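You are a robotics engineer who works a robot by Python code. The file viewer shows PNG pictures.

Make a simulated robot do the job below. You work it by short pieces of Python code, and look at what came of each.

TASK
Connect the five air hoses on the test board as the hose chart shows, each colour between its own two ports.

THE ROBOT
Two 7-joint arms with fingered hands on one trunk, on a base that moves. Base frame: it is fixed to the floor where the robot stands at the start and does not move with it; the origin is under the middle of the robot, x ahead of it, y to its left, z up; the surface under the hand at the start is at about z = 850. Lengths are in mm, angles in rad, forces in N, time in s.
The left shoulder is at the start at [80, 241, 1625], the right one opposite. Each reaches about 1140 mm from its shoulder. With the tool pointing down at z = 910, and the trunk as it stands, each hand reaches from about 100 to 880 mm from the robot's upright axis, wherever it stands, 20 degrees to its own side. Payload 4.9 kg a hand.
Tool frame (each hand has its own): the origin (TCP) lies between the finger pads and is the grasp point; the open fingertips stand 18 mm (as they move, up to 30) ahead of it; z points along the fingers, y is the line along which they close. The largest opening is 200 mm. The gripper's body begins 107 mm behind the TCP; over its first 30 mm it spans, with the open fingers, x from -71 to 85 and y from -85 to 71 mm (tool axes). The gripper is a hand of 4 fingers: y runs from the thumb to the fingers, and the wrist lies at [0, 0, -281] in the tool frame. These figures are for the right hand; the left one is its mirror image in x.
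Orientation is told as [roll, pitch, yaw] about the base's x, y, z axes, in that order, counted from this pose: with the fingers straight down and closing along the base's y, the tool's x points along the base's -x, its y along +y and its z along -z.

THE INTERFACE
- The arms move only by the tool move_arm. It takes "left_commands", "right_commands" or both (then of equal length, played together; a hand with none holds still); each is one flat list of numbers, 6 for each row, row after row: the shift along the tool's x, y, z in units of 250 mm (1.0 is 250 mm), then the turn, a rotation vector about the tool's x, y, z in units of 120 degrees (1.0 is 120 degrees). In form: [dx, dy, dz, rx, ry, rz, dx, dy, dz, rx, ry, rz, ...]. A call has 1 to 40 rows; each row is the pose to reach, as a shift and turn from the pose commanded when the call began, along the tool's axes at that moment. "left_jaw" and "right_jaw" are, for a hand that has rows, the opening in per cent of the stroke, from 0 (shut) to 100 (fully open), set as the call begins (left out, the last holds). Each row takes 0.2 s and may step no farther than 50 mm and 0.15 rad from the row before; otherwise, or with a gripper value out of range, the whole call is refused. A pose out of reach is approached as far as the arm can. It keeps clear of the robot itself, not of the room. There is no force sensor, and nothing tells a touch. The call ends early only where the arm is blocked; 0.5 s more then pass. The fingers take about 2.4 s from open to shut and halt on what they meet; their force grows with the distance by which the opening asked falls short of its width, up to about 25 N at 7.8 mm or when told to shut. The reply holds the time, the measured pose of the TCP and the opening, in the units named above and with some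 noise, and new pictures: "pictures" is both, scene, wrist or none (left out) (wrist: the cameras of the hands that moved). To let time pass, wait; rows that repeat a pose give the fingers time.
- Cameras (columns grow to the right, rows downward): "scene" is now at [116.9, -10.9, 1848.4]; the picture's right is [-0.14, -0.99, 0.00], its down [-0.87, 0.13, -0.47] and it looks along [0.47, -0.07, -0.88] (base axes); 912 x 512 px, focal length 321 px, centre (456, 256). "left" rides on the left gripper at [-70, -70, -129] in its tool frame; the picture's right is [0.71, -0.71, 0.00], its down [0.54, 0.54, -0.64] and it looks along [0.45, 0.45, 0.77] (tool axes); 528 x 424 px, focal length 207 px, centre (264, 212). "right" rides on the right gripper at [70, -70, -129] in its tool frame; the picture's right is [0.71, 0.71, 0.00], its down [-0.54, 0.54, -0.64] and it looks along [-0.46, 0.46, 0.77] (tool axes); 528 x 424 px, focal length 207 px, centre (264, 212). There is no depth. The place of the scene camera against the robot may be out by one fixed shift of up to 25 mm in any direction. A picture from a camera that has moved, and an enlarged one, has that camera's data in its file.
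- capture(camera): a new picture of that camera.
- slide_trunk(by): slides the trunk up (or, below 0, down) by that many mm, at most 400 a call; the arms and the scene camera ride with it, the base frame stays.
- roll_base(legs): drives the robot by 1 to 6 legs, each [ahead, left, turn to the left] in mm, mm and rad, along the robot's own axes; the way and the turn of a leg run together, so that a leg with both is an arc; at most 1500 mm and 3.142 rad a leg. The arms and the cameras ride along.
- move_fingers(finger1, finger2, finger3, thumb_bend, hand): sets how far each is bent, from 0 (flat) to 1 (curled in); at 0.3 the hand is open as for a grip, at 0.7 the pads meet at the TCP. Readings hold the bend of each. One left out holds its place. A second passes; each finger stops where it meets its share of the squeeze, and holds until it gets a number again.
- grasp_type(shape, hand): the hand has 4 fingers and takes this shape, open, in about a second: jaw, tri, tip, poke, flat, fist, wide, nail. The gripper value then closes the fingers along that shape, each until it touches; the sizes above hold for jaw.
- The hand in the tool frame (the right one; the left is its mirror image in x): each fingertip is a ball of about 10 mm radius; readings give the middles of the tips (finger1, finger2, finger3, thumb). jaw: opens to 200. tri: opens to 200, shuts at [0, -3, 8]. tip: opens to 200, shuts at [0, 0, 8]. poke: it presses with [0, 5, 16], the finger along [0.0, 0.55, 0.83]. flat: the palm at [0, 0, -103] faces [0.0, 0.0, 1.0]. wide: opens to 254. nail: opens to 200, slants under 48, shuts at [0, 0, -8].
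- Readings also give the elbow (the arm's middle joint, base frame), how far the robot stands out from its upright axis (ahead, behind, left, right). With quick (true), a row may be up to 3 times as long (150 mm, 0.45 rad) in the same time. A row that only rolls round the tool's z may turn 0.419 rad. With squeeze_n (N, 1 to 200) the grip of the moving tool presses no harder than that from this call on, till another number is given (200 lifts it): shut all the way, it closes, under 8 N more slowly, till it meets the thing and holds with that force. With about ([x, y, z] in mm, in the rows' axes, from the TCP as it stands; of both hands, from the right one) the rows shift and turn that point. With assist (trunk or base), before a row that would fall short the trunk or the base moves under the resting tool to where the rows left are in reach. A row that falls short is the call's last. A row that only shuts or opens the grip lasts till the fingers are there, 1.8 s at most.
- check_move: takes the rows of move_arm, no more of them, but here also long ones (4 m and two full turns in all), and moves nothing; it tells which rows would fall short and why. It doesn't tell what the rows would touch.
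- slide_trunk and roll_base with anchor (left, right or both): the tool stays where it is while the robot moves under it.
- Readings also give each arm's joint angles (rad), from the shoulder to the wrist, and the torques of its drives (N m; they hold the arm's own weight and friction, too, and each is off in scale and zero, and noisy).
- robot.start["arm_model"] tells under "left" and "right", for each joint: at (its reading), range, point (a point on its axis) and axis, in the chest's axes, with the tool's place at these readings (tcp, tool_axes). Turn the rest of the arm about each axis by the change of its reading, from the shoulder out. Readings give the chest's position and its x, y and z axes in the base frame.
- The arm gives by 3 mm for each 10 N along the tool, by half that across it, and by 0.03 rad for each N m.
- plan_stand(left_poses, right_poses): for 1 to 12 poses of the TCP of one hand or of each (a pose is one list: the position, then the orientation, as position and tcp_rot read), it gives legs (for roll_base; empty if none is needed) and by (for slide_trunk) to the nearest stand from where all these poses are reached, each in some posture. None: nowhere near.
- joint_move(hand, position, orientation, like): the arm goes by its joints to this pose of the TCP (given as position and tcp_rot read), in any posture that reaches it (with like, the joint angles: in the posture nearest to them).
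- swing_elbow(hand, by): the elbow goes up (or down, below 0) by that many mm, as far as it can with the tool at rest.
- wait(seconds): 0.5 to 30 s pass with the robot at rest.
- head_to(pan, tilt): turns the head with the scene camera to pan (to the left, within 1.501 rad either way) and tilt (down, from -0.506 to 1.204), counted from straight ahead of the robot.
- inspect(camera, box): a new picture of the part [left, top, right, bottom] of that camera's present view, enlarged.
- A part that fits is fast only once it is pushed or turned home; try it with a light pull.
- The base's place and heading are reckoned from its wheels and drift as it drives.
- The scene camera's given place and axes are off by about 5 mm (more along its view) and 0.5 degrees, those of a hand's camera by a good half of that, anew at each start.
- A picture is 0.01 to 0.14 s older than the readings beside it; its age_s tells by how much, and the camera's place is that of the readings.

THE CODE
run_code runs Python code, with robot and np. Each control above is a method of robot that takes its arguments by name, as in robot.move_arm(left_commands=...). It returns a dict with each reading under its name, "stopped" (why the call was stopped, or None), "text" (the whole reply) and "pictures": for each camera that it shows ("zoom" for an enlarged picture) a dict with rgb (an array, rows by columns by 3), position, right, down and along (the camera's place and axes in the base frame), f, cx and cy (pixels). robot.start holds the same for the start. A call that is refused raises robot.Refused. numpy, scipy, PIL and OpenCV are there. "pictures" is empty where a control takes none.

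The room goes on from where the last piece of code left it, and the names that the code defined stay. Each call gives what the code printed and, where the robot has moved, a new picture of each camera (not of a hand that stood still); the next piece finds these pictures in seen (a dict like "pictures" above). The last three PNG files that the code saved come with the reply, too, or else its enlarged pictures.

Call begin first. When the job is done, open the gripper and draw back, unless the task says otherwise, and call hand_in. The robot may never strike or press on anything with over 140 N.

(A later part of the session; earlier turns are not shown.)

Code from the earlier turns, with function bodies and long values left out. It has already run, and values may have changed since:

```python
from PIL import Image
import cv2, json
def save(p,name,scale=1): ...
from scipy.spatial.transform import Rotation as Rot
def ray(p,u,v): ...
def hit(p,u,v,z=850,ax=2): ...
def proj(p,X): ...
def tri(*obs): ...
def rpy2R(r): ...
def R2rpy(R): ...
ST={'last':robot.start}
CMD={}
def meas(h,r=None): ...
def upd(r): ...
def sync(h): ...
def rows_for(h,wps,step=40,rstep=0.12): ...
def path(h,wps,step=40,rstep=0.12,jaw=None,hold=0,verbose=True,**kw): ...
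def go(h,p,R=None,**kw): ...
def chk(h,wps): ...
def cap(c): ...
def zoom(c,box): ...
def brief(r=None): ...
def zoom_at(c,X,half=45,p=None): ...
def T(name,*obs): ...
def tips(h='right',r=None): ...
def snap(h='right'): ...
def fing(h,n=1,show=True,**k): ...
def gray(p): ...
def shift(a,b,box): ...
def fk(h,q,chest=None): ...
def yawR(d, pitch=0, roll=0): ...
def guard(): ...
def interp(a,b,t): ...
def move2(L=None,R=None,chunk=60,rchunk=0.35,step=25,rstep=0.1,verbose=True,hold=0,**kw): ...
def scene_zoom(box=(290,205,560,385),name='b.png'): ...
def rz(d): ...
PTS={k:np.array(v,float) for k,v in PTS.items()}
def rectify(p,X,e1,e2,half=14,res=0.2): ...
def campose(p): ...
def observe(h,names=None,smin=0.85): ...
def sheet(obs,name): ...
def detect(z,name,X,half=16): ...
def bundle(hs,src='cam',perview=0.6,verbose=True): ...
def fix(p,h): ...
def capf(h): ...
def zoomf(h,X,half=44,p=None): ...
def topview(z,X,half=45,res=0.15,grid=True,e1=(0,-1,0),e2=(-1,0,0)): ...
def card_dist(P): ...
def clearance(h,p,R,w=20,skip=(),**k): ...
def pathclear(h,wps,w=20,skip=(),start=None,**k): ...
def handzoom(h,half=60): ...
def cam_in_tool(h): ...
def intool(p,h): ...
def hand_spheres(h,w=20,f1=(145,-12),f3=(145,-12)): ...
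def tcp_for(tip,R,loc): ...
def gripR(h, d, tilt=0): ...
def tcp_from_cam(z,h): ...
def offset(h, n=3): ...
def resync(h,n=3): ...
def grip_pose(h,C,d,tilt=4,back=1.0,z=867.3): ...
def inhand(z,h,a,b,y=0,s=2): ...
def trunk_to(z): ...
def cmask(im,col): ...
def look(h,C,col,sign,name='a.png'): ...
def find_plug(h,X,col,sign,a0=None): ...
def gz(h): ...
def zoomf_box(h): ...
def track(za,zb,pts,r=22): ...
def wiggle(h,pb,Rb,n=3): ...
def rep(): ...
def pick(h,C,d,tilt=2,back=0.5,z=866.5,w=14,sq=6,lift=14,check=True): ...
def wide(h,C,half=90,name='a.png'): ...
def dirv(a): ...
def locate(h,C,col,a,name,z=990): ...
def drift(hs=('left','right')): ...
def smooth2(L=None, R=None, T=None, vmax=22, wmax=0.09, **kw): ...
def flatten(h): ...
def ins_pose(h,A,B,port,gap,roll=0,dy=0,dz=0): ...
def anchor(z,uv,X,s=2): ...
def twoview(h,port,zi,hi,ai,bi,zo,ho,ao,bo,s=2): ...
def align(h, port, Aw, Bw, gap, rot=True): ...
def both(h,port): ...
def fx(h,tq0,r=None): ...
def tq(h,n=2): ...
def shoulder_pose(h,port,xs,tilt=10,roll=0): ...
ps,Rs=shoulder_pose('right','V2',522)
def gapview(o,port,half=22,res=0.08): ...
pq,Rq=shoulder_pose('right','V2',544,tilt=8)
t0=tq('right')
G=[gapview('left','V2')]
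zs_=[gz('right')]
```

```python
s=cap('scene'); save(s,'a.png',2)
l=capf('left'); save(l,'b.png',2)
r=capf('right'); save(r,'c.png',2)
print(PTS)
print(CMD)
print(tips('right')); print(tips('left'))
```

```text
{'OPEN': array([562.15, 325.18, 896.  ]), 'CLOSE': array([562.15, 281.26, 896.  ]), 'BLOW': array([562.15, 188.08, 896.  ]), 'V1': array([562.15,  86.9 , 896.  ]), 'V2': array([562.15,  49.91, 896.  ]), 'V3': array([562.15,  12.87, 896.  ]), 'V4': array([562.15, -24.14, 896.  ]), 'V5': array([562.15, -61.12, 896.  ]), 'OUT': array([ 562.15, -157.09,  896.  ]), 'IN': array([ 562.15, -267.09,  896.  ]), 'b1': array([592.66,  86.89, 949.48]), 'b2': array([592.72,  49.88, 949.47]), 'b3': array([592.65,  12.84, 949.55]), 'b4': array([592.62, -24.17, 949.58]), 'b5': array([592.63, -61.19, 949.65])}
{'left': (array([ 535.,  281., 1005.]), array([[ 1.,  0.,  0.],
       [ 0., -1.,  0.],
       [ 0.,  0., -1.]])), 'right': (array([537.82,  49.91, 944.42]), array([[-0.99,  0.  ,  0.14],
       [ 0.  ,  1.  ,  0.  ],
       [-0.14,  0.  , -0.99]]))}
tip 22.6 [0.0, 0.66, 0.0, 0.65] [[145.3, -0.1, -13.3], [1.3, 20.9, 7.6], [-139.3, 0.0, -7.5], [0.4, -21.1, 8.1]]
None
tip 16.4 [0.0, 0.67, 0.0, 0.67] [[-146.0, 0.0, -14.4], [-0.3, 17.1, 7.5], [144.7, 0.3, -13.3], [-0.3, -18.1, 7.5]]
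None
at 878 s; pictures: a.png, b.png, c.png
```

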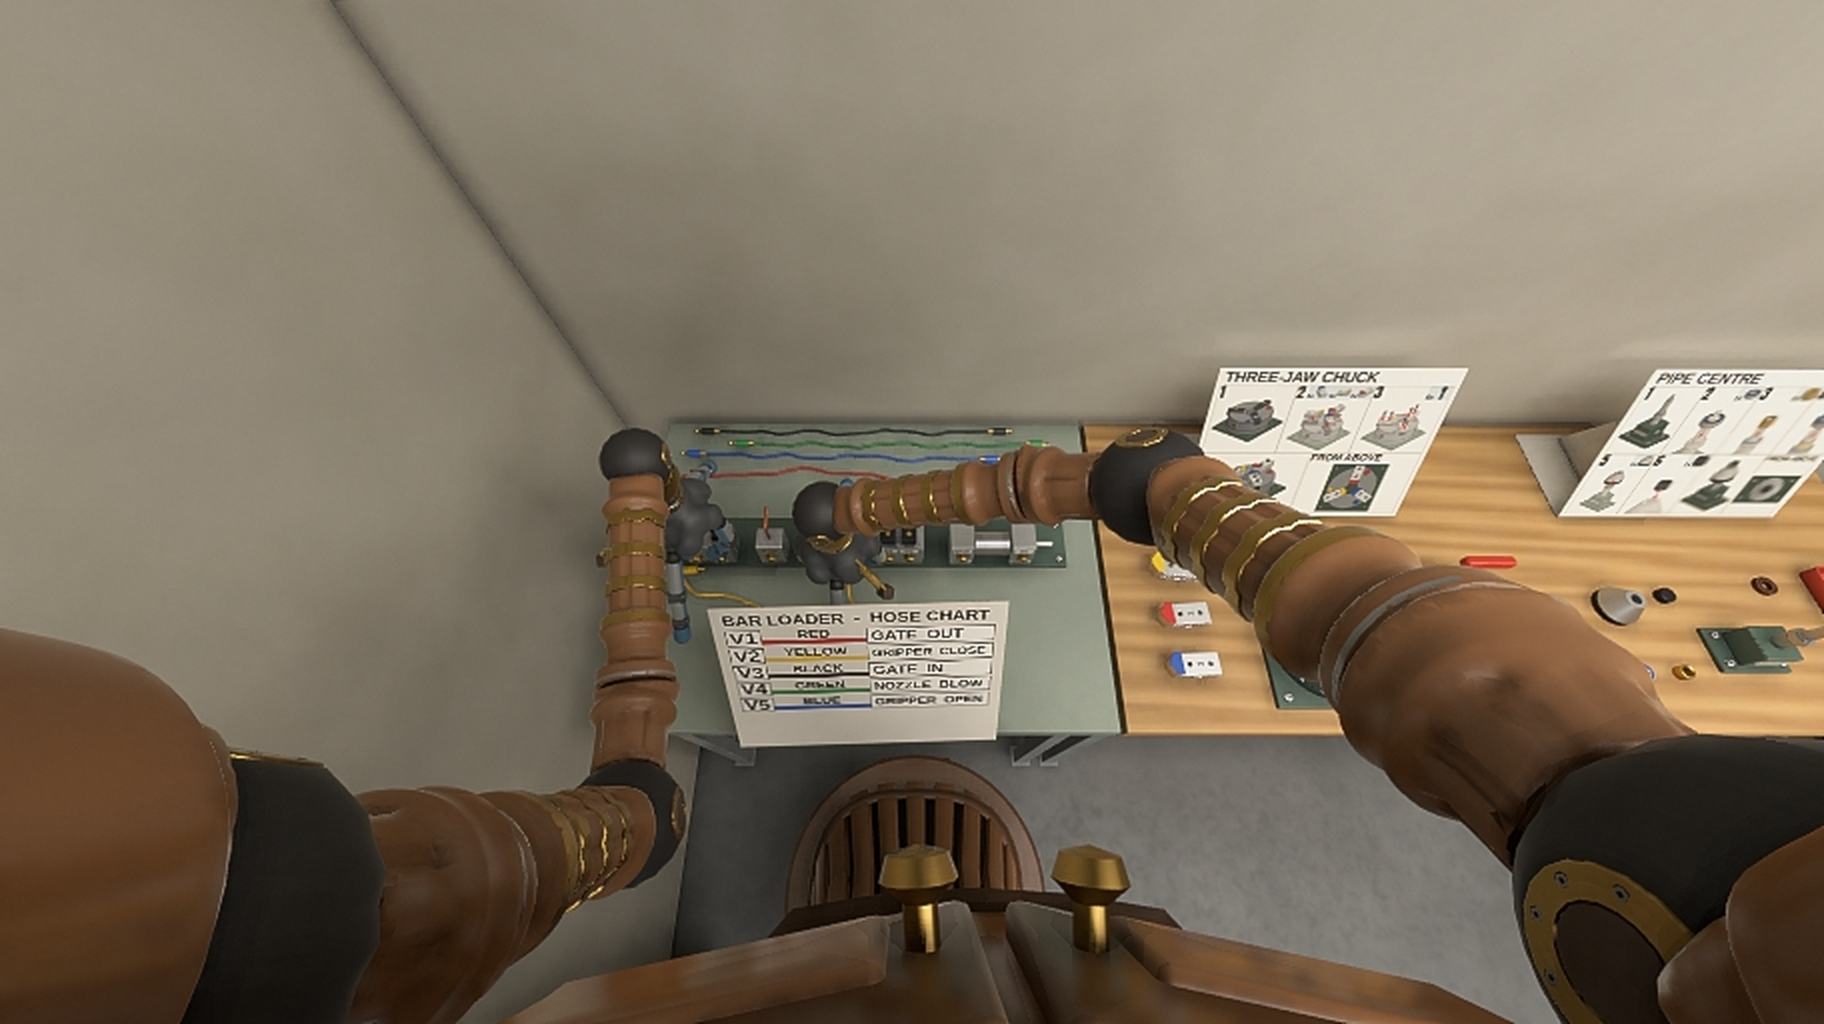

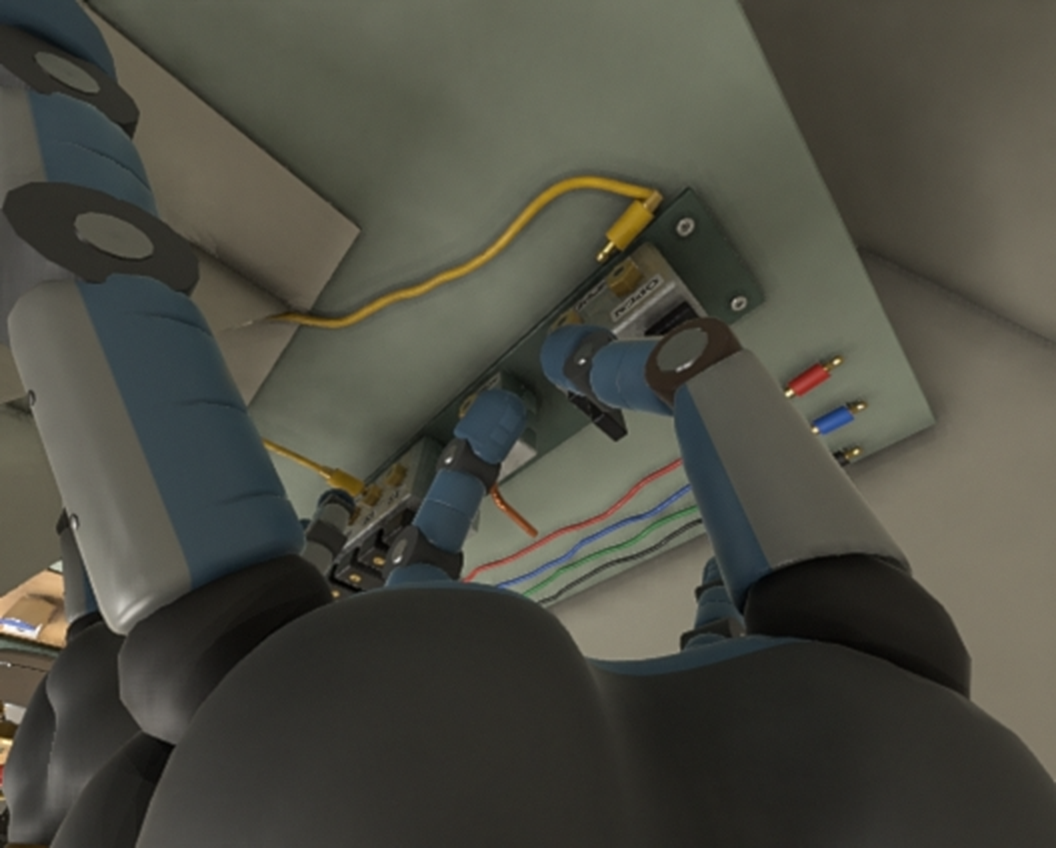

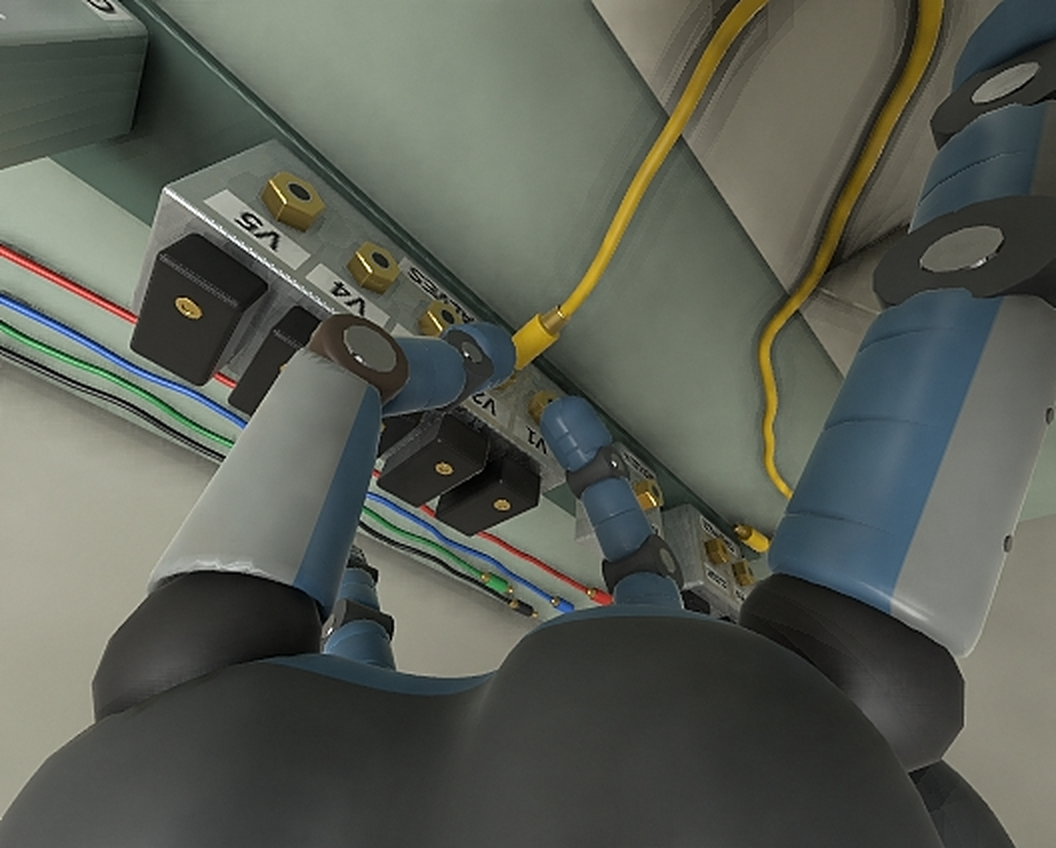

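```python
R=yawR(0,pitch=-10)
print(pathclear('right',[((562,55,975),R)],22))
move2(R=((562,55,975),R),hold=2); upd(robot.wait(seconds=0.7))
zi=zoomf('right',PTS['V2']-[15,0,0],44); zo=zoomf('left',PTS['V2']-[15,0,0],44)
save(zi,'a.png',2); save(zo,'b.png',2)
t1=topview(zi,PTS['V2']-[15,0,0],32,0.1); t2=topview(zo,PTS['V2']-[15,0,0],32,0.1)
save(dict(rgb=np.hstack([t1,t2])),'c.png')
print(zi['position'],zo['position'])
```

```text
[(12.8, 'coil', np.str_('f2')), (22.8, 'man', np.str_('f2')), (33.8, 'card', np.str_('cam')), (71.4, 'tube', np.str_('f2'))]
right at [562.   55.2 975.2] err [0.  0.2 0.2] rerr [-7.  2. -0.] elbow [417.1, -290.9, 1464.6] q [ 0.03  0.88 -1.88  1.18  0.78 -1.08 -0.07]
[ 469.04  -16.45 1092.03] [ 463.6   347.31 1139.07]
at 880 s; pictures: scene, right, a.png, b.png, c.png
```

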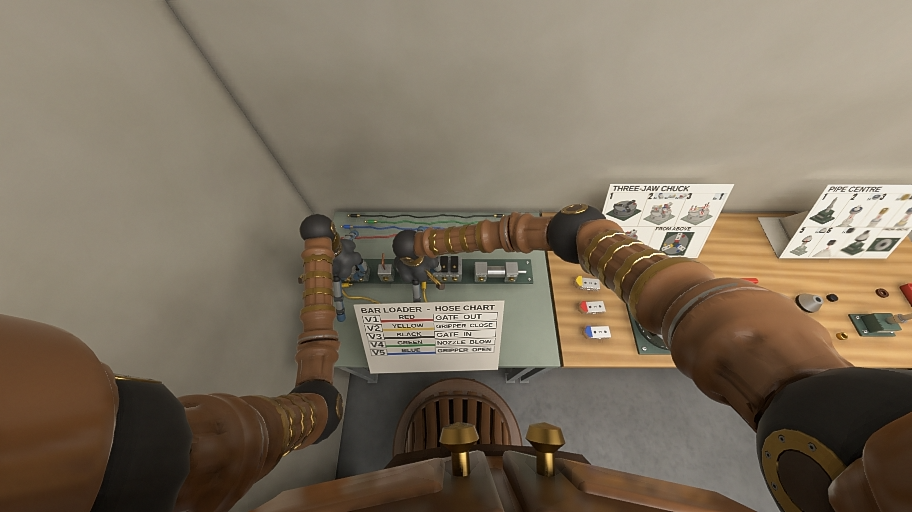

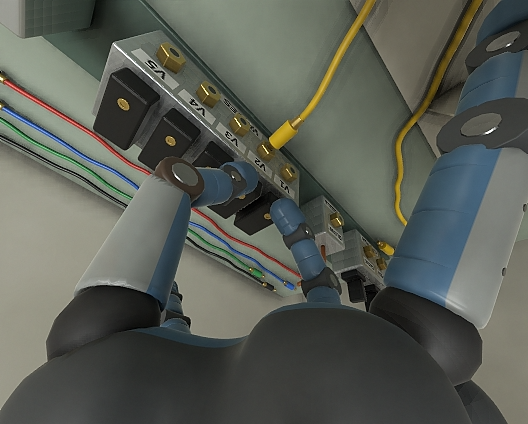

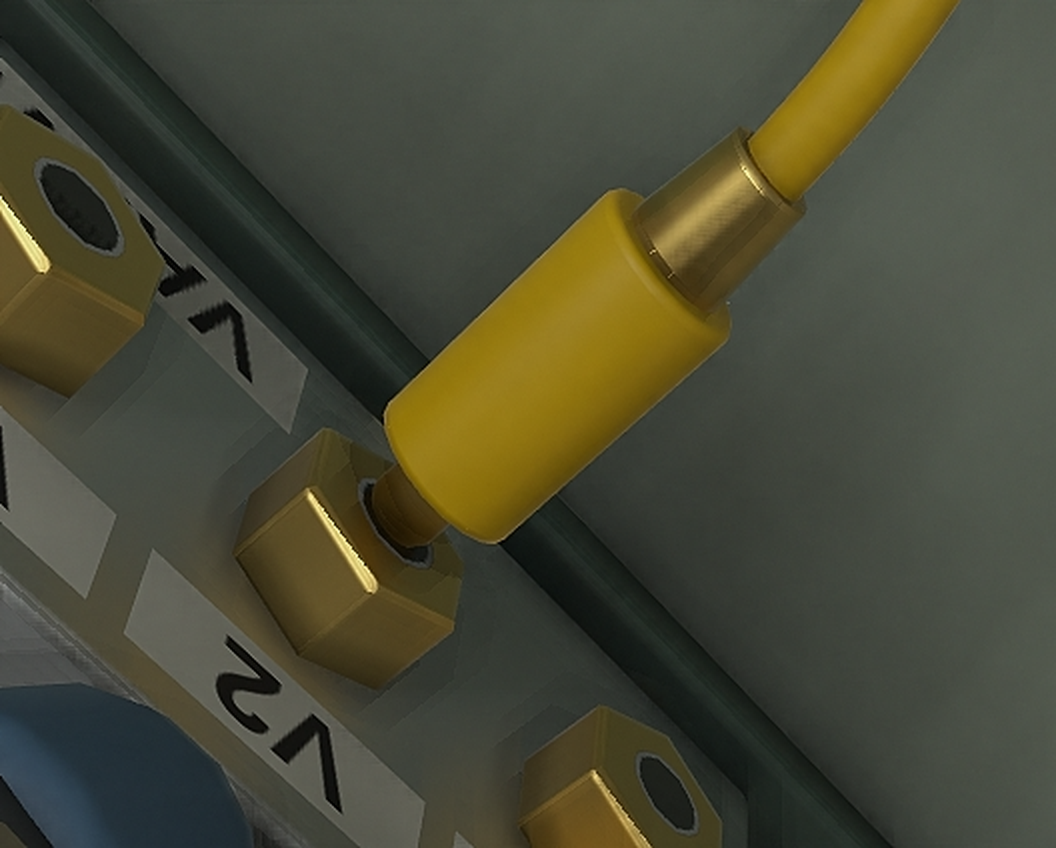

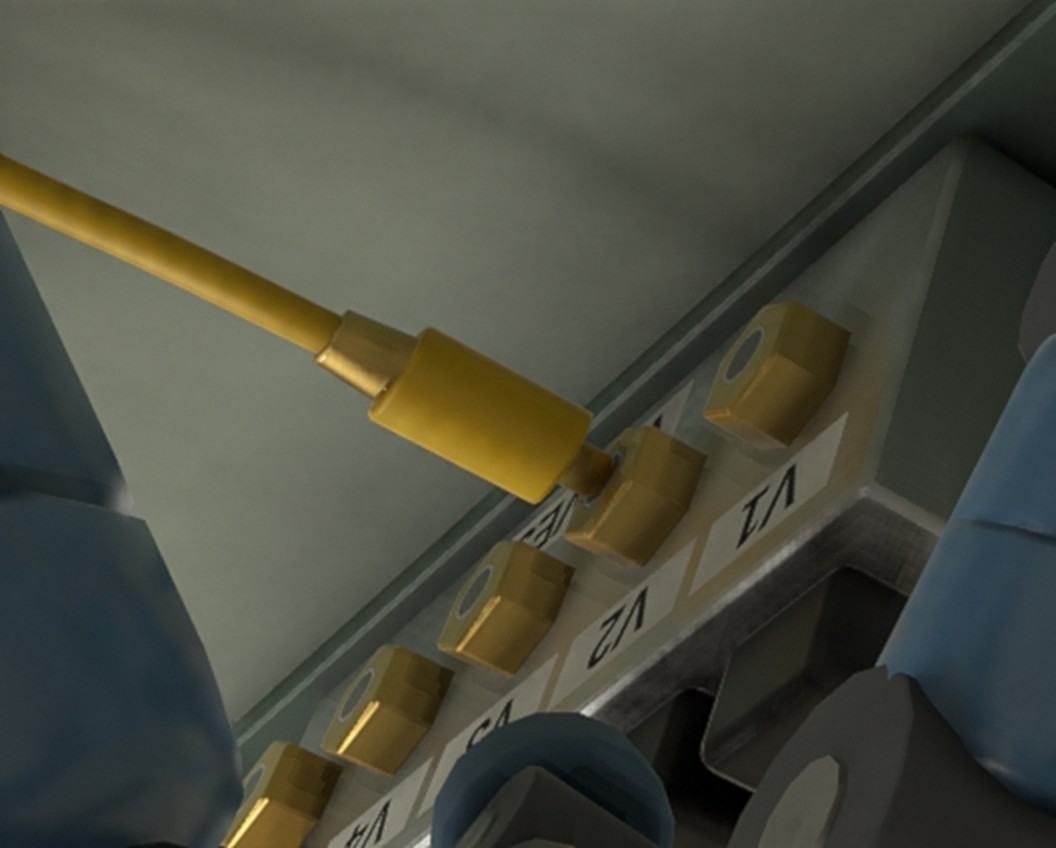

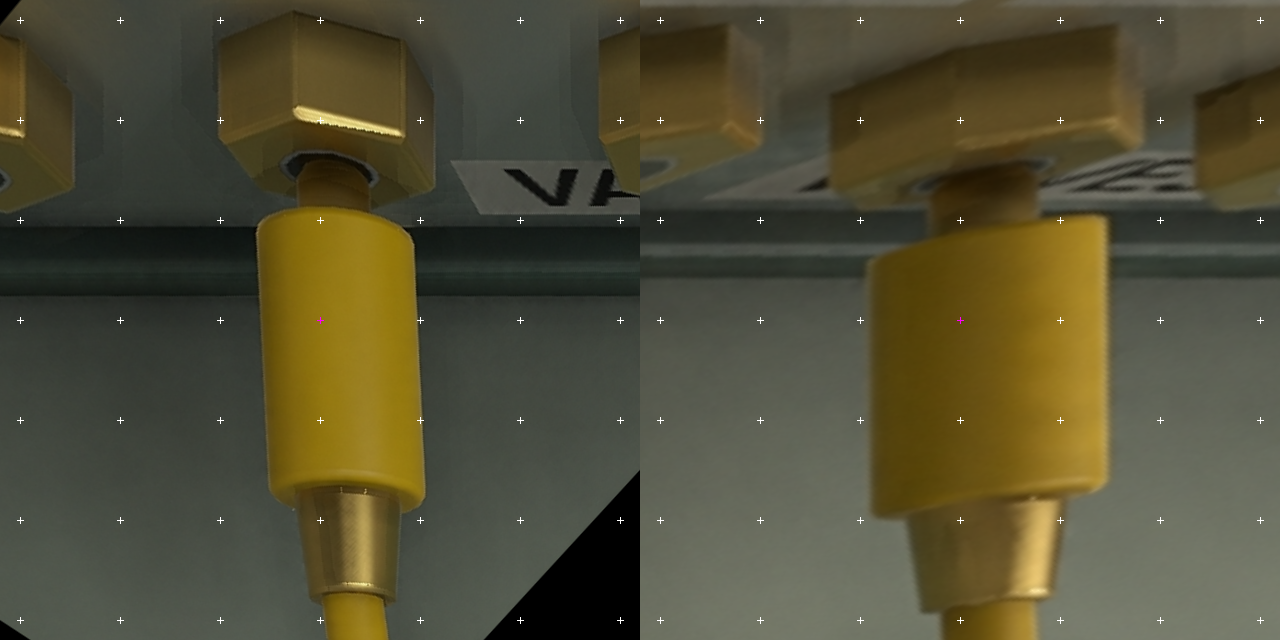

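```python
p,R=shoulder_pose('right','V2',519.5,10); p=p+[0,-2.0,-0.3]
print(pathclear('right',[(p+[0,0,45],R),(p,R),(p+[12,0,0],R)],22))
move2(R=(p+[0,0,45],R),hold=2,verbose=False)
move2(R=(p+[0,0,22],R),hold=2,verbose=False); print(resync('right',3))
move2(R=(p,R),step=5,hold=2)
upd(robot.wait(seconds=0.5)); tips('right')
zi=gz('right'); zo=zoomf('left',PTS['V2']-[25,0,0],44)
save(zi,'a.png',2); save(zo,'b.png',2)
print(ST['last']['right_joint torques'])
```

```text
[(0.3, 'coil', np.str_('f3')), (10.6, 'man', np.str_('f3')), (12.2, 'card', np.str_('cam')), (30.2, 'table', np.str_('f1'))]
(array([-1.61, -1.64,  1.  ]), array([-0.01,  0.  , -0.  ]))
right at [517.6  49.3 904.7] err [-0.42  1.39  0.63] rerr [-2.  5. -1.] elbow [382.4, -275.3, 1431.8] q [-0.02  0.78 -1.91  1.06  0.71 -0.97 -0.03]
tip 22.6 [0.0, 0.66, 0.0, 0.65] [[145.3, -0.1, -13.3], [1.3, 20.9, 7.6], [-146.2, 0.2, -13.5], [0.4, -21.1, 8.1]]
[1.03, 25.16, 5.73, 9.84, -0.29, 0.09, -0.26]
at 886 s; pictures: scene, right, a.png, b.png
```

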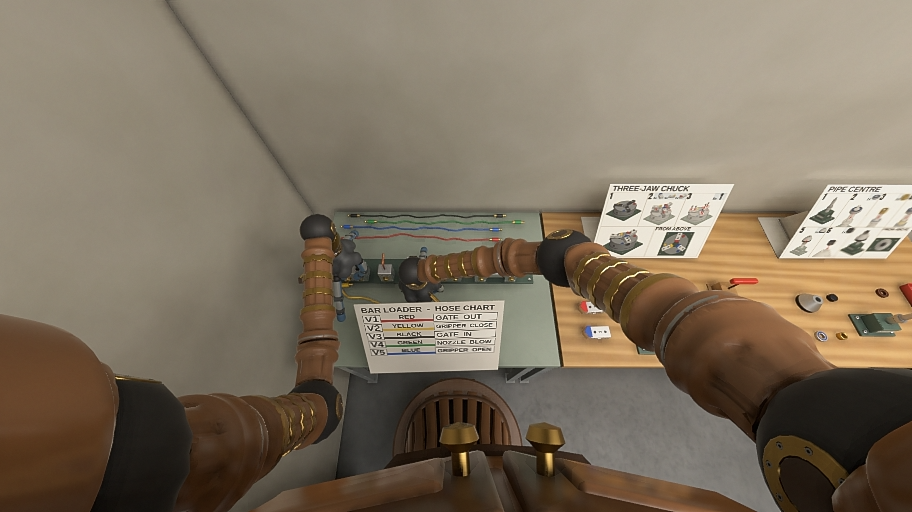

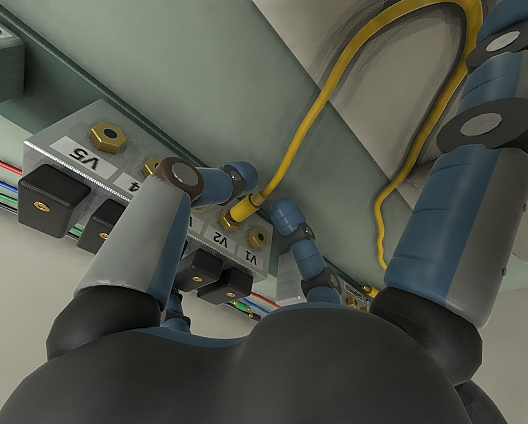

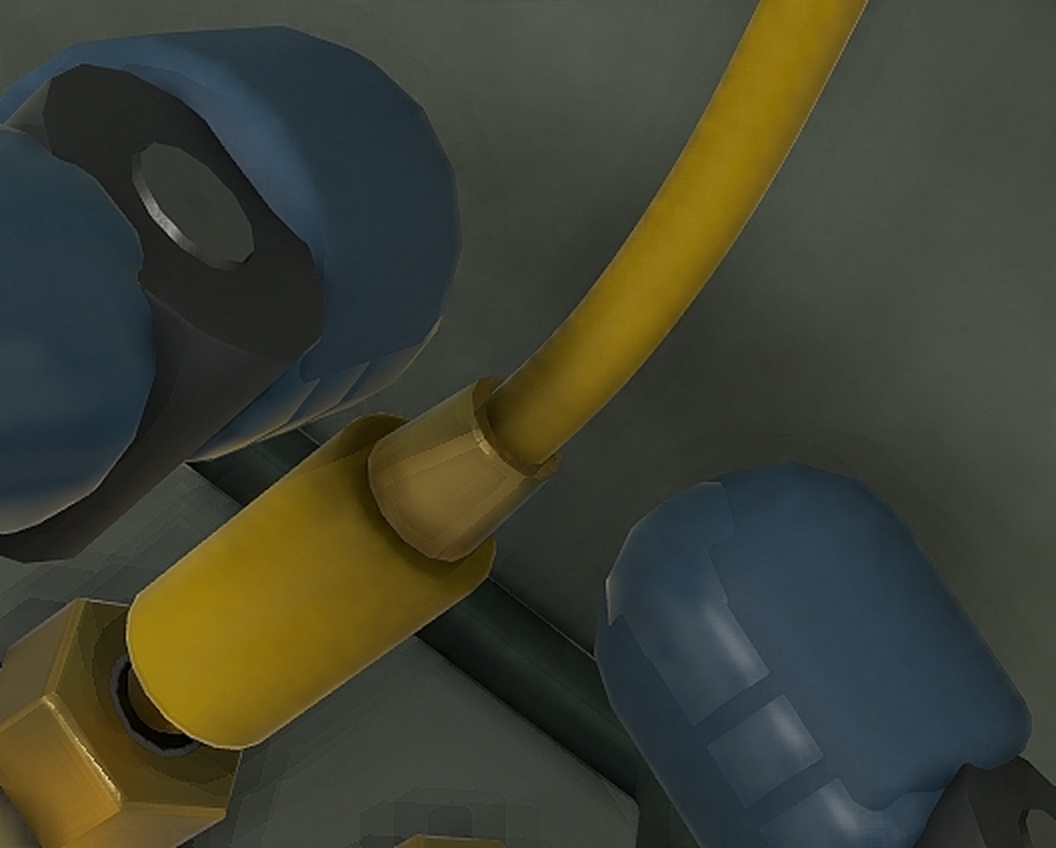

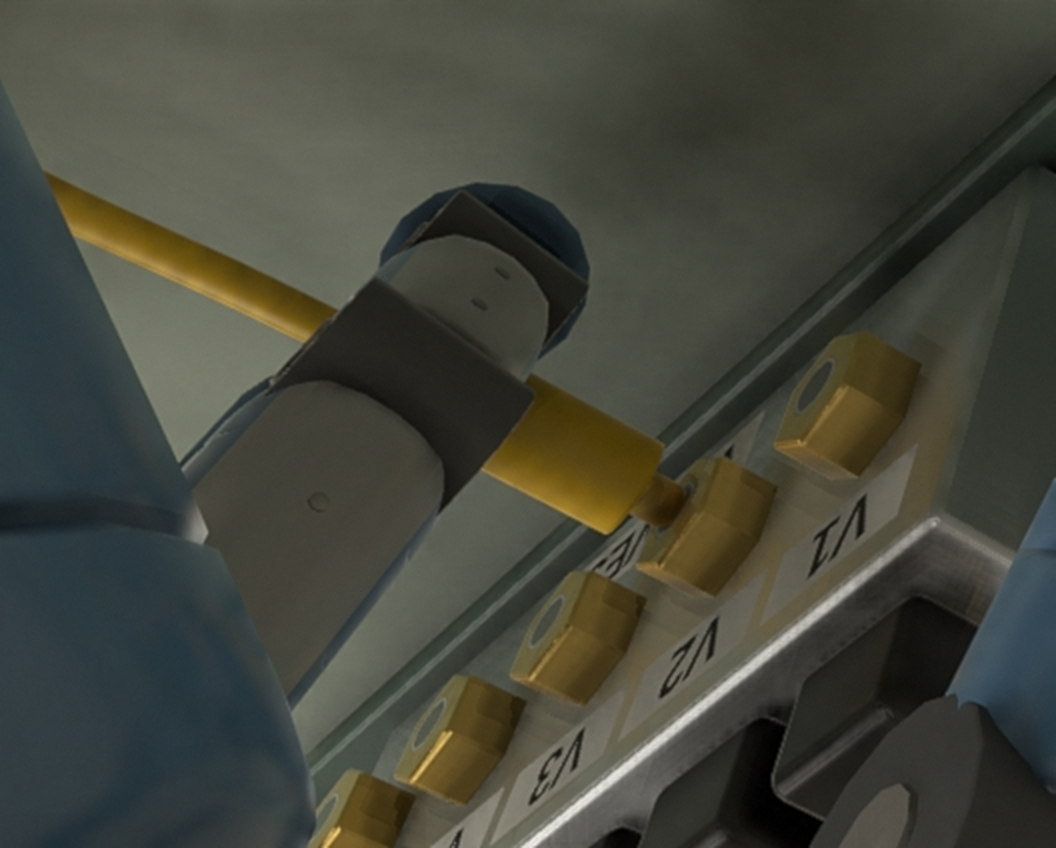

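```python
def marks(z,h,pts,col=(255,0,255)):
    im=np.array(z['rgb']).copy(); q=intool(z,h)
    for X in pts:
        u,v=proj(q,X); cv2.drawMarker(im,(int(round(u)),int(round(v))),col,cv2.MARKER_CROSS,9,1)
    return im
p,R=shoulder_pose('right','V2',520.5,12); p=p+[0,-1.5,-0.3]
print(clearance('right',p,R,22)[:3])
move2(R=(p,R),step=2,hold=2); 
tq0=tq('right',3); print(tq0)
go('right',p,R,jaw=0,hold=7,squeeze_n=8); tips('right')
upd(robot.wait(seconds=0.5))
zi=gz('right'); zo=zoomf('left',PTS['V2']-[25,0,0],44)
ft=np.array(ST['last']['right_fingertips'])
pm,Rm=meas('right')
save(dict(rgb=marks(zi,'right',[ft[1],ft[3],(ft[1]+ft[3])/2,Rm.T@(PTS['V2']-pm)])),'a.png',2); save(zo,'b.png',2)
print(fx('right',tq0), Rm@((ft[1]+ft[3])/2)+pm)
save(capf('left'),'c.png',2)
```

```text
[(2.7, 'coil', np.str_('f3')), (13.7, 'man', np.str_('f3')), (20.9, 'card', np.str_('neck'))]
right at [519.1  50.3 904.3] err [0.37 1.89 0.29] rerr [ 5. -2.  1.] elbow [384.8, -276.1, 1429.3] q [-0.02  0.78 -1.92  1.07  0.65 -0.97  0.02]
[ 0.83 25.79  4.96  9.29 -0.1   0.   -0.2 ]
right at [519.2  49.8 904.2] err [0.47 1.39 0.19] rerr [ 5. -4.  1.] w 0.0 t 890.8
tip 0.0 [0.26, 0.69, 0.03, 0.7] [[116.3, -0.8, 6.8], [1.1, 10.7, 9.0], [-138.9, -0.6, -7.9], [-0.5, -11.8, 9.1]]
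[-0.5   0.52 -1.67] [520.82  49.3  895.29]
at 891 s; pictures: scene, right, a.png, b.png, c.png
```

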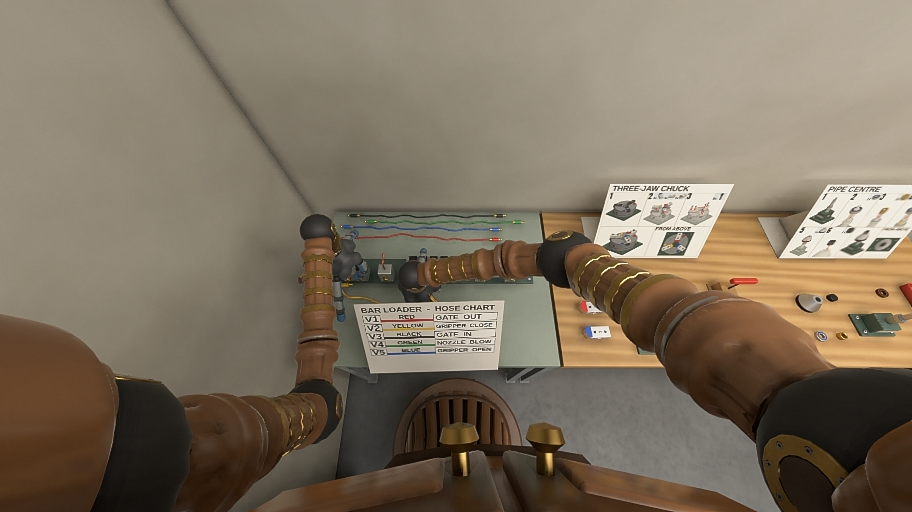

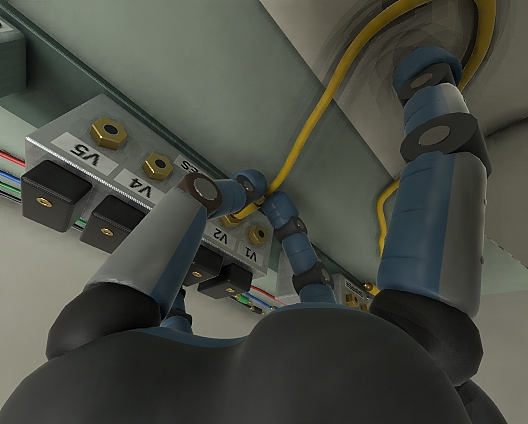

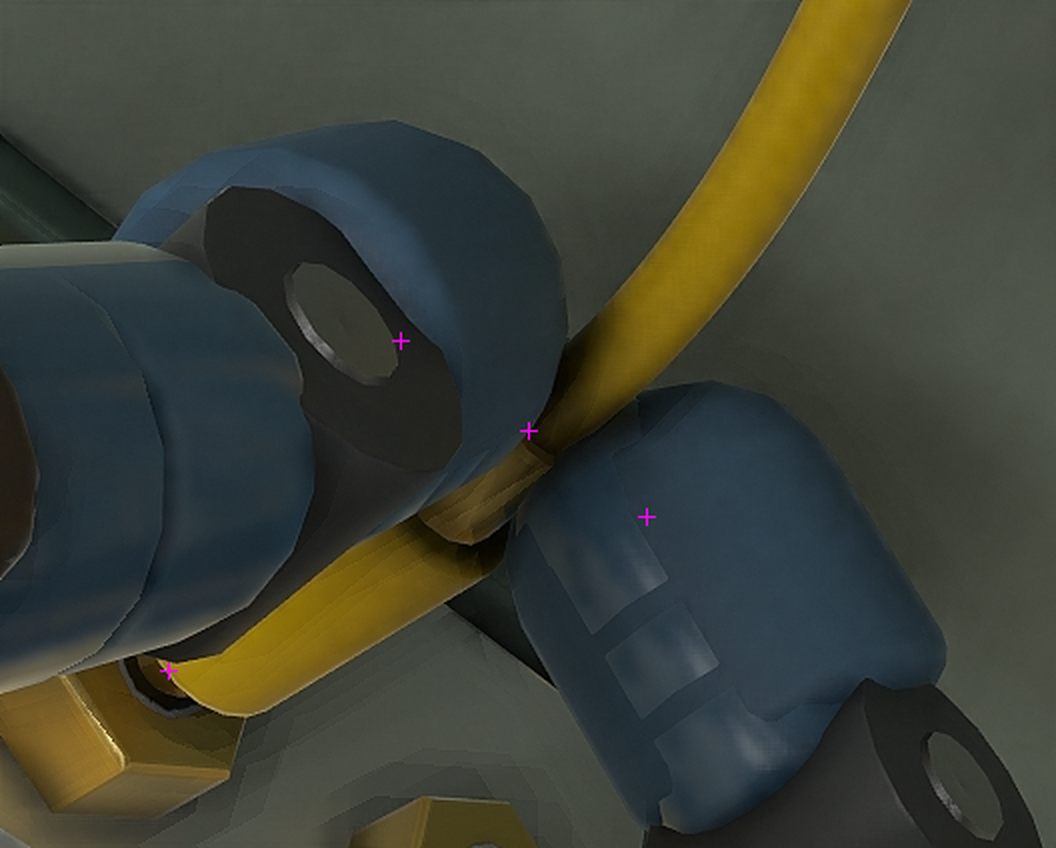

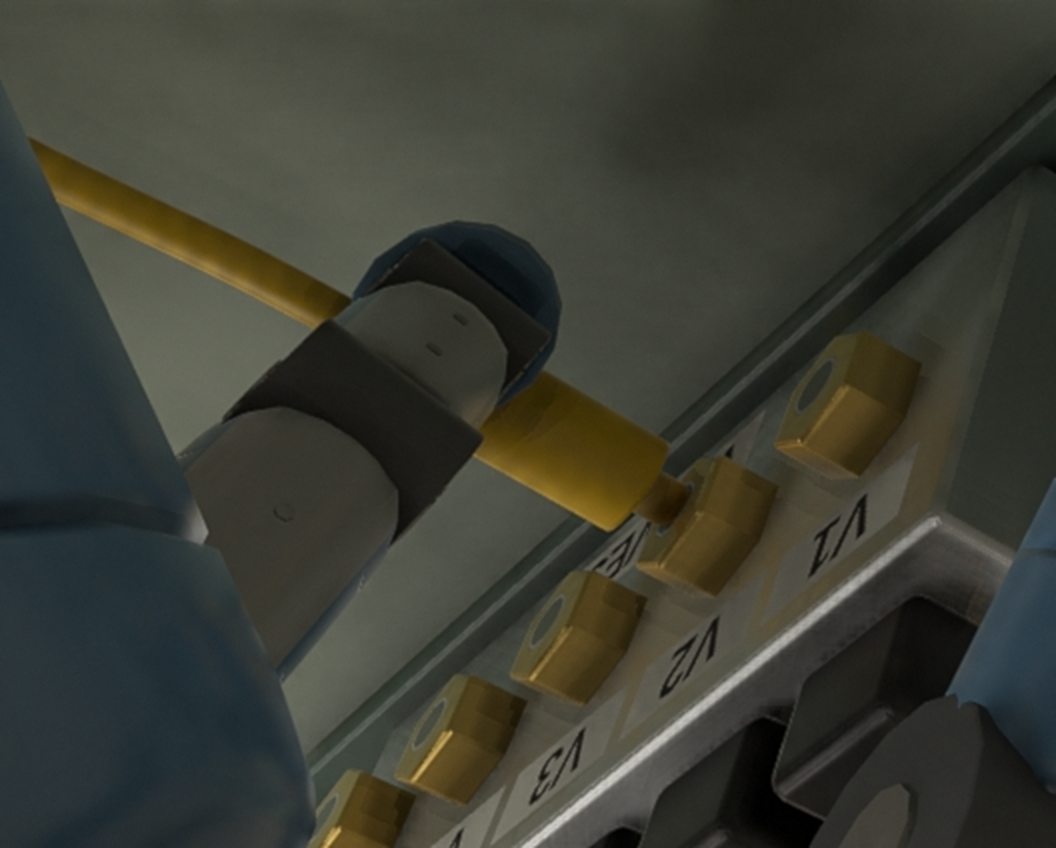

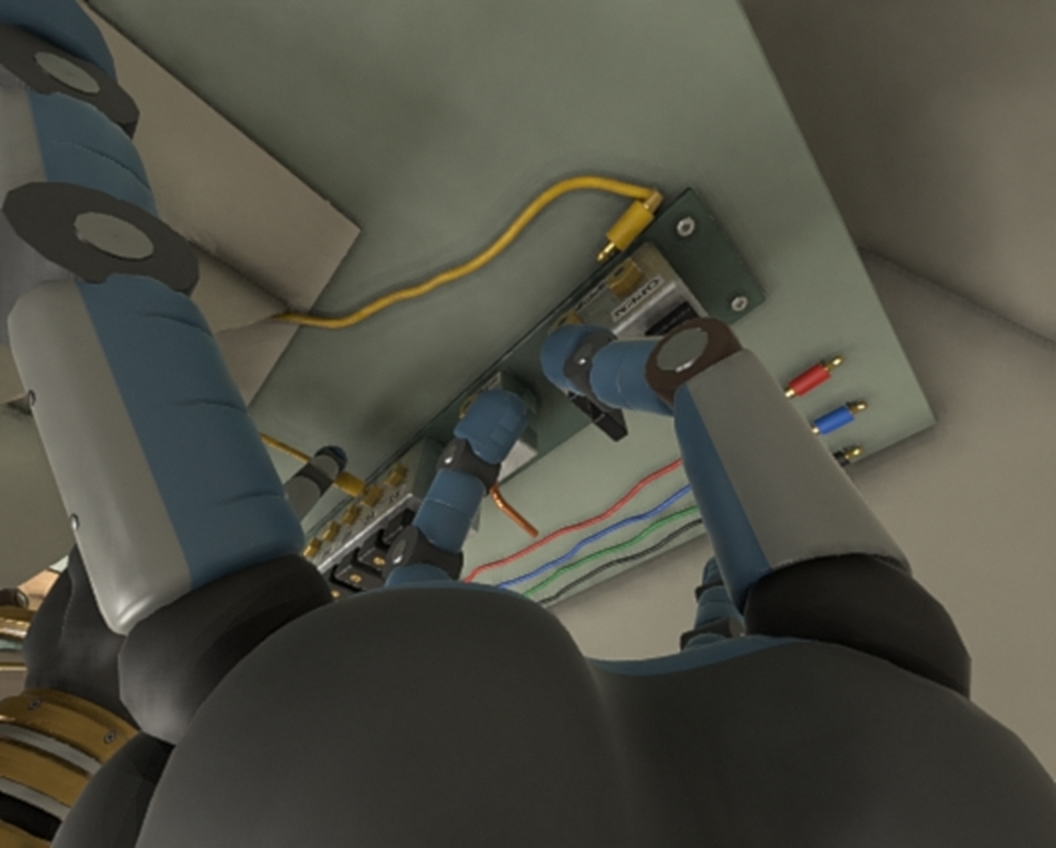

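```python
go('right',p,R,jaw=0,hold=3,squeeze_n=20,verbose=False); tips('right'); flatten('right')
tq0=tq('right',2); print(tq0)
def gv(o,port,half=16,res=0.1):
    z=zoomf(o,PTS[port]-[12,0,0],44); return topview(z,PTS[port]-[8,0,0],half,res,grid=True)
def pushlog(h,port,p,R,dxs,tq0,o=None):
    o=o or ('left' if h=='right' else 'right'); out=[]
    for dx in dxs:
        go(h,p+[dx,0,0],R,step=1.5,hold=2,verbose=False)
        pm,Rm=meas(h); r=ST['last']; ft=np.array(r[h+'_fingertips'])
        print('dx',dx,'err',pm-CMD[h][0],'rerr',np.round(Rot.from_matrix(Rm@CMD[h][1].T).as_rotvec()*1000),'F',np.round(fx(h,tq0),1),'tq',np.round(np.array(r[h+'_joint torques'])-tq0,1),'tips',ft[1],ft[3])
        out.append(gv(o,port))
    return out
G=[gv('left','V2')]+pushlog('right','V2',p,R,[2,4,6,8,10],tq0)
save(dict(rgb=np.vstack([np.hstack(G[:3]),np.hstack(G[3:])])),'a.png'); save(gz('right'),'b.png',2)
```

```text
tip 0.0 [0.26, 0.69, 0.02, 0.7] [[116.3, -0.8, 6.8], [1.1, 10.7, 9.0], [-138.9, -0.6, -7.9], [-0.5, -11.8, 9.1]]
fingers 100.7 [0.26, 0.69, 0.0, 0.7] [[115.9, 0.5, 7.2], [0.4, 10.7, 8.7], [-144.2, 0.4, -11.0], [-0.5, -11.8, 9.1]]
[ 0.89 25.71  4.76  9.23 -0.22  0.1  -0.22]
dx 2 err [-1.53  0.99 -0.31] rerr [ 3. -4.  2.] F [ 3.  -0.1  0.8] tq [ 1.3  3.5  1.9 -1.7 -0.7 -0.   0.1] tips [ 1.1 10.6  9.9] [ -0.5 -11.8   9.1]
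dx 4 err [-2.53  1.29 -0.11] rerr [ 3. -2. -0.] F [ 5.8 -0.2 -0.7] tq [ 2.2  4.5  1.9 -2.9 -1.3 -0.1  0.1] tips [ 1.1 10.6  9.9] [ -0.5 -11.8   9.1]
dx 6 err [-5.93  0.99 -0.21] rerr [3. 3. 3.] F [ 8.6 -0.2 -0.9] tq [ 3.4  7.6  2.2 -4.  -1.9 -0.1 -0.1] tips [ 1.1 10.6  9.9] [ -0.5 -11.8   9.1]
dx 8 err [-5.13  1.59 -0.01] rerr [3. 5. 1.] F [11.1  0.6 -1.4] tq [ 3.8  9.4  2.2 -4.4 -2.4  0.2 -0. ] tips [ 1.1 10.6  9.9] [ -0.5 -11.8   9.1]
dx 10 err [-6.63  1.89  0.19] rerr [3. 7. 4.] F [12.7  0.2 -0.2] tq [ 4.1 11.4  3.  -5.3 -2.8  0.   0. ] tips [ 1.1 10.6  9.9] [ -0.5 -11.8   9.1]
at 900 s; pictures: scene, right, a.png, b.png
```

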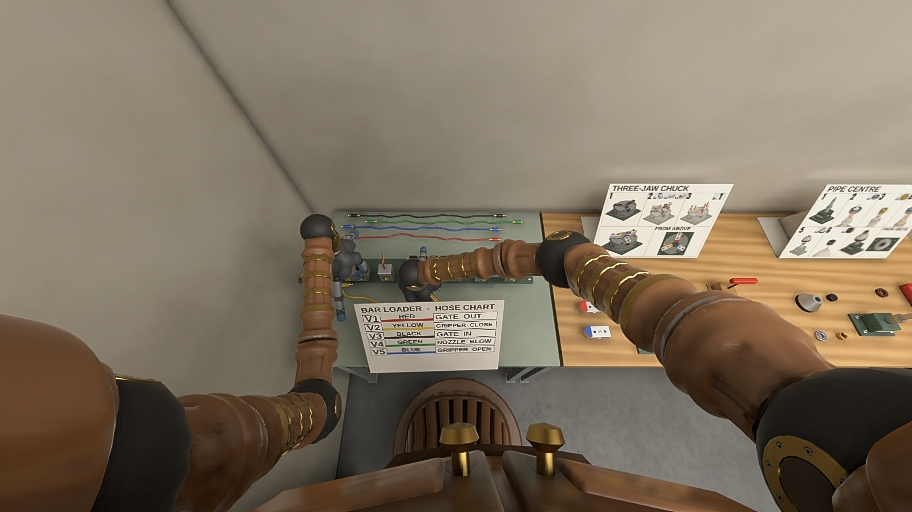

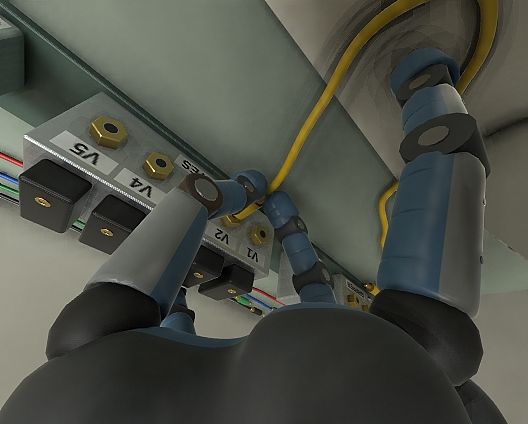

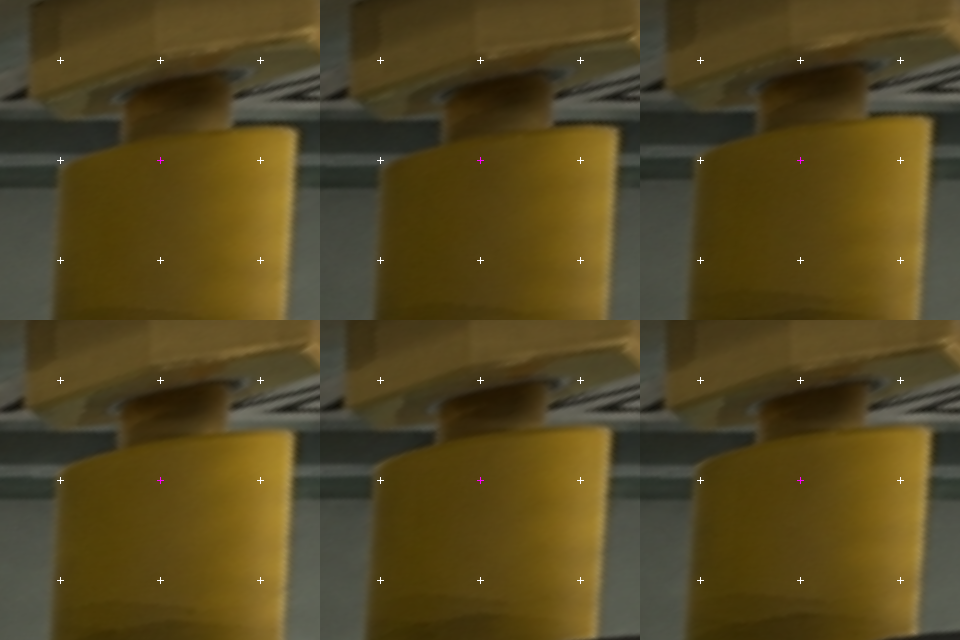

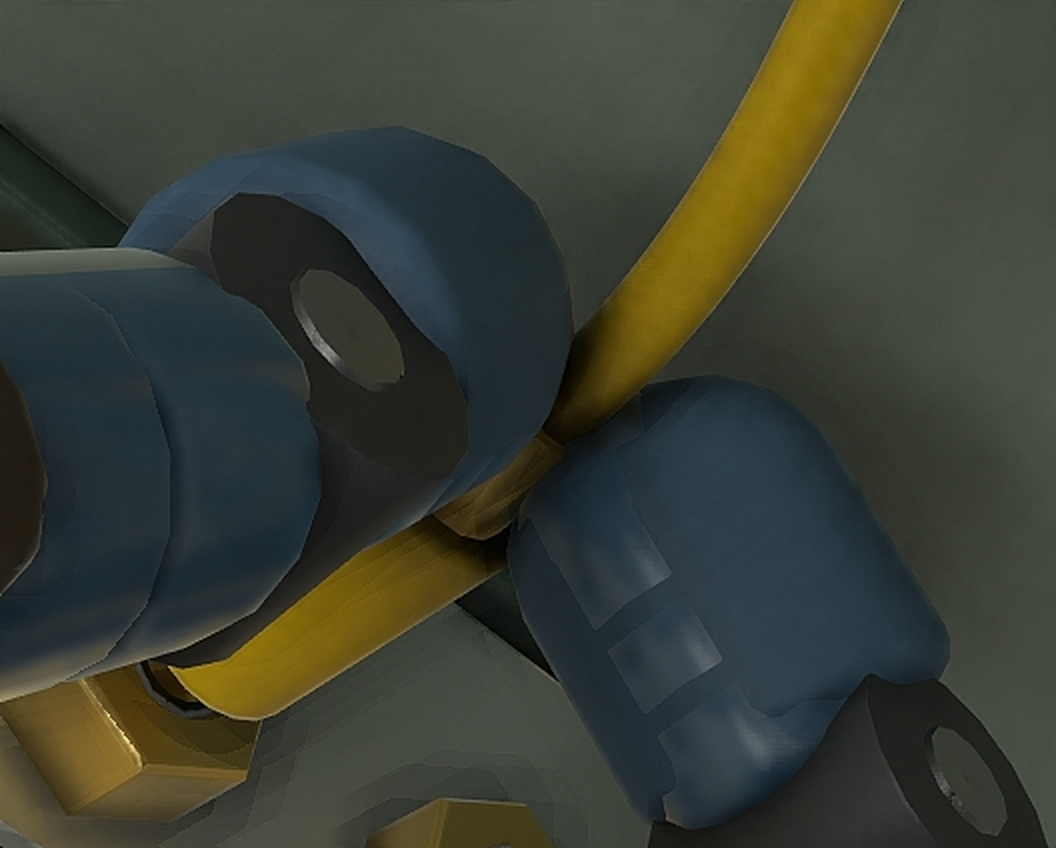

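```python
p2=p+[0,-1.2,0.9]
G=pushlog('right','V2',p2,R,[10,13,16,19,22,25],tq0)
save(dict(rgb=np.vstack([np.hstack(G[:3]),np.hstack(G[3:])])),'a.png'); save(gz('right'),'b.png',2)
```

```text
dx 10 err [-7.33  2.39 -1.11] rerr [3. 9. 4.] F [12.  -0.1  1. ] tq [ 4.9 11.7  3.8 -5.1 -2.7  0.  -0. ] tips [ 1.1 10.6  9.9] [ -0.5 -11.8   9.1]
dx 13 err [-7.53  1.29 -0.21] rerr [2. 8. 1.] F [12.6  2.7 -1.3] tq [ 4.2 11.3  4.  -4.4 -2.7  0.8  0. ] tips [ 4.8 11.8  8.8] [-0.4 -7.8  6.7]
dx 16 err [-8.23  0.19 -0.21] rerr [ 0.  8. -1.] F [18.4  3.5 -3.1] tq [ 4.6 14.8  4.7 -6.6 -4.   1.1 -0.1] tips [ 4.8 11.8  8.8] [-0.4 -7.8  6.7]
dx 19 err [-10.83   0.09  -0.11] rerr [ 1. 12. -3.] F [23.3  4.1 -4.5] tq [ 6.3 18.7  5.9 -8.6 -5.   1.3 -0.1] tips [ 4.8 11.8  8.8] [-0.4 -7.8  6.7]
dx 22 err [-14.63   0.49  -1.31] rerr [ 1. 15. -3.] F [26.6  5.5 -3.9] tq [ 6.9 22.3  6.2 -8.7 -5.8  1.8 -0.2] tips [ 5.6 12.3  9.7] [ 0.2 -9.1  6.8]
dx 25 err [-17.13   0.39  -1.01] rerr [ 3. 19. -3.] F [32.1  5.9 -4.1] tq [  8.9  25.7   8.5 -10.8  -7.    2.   -0.4] tips [ 5.6 12.3  9.7] [ 0.2 -9.1  6.8]
at 905 s; pictures: scene, right, a.png, b.png
```

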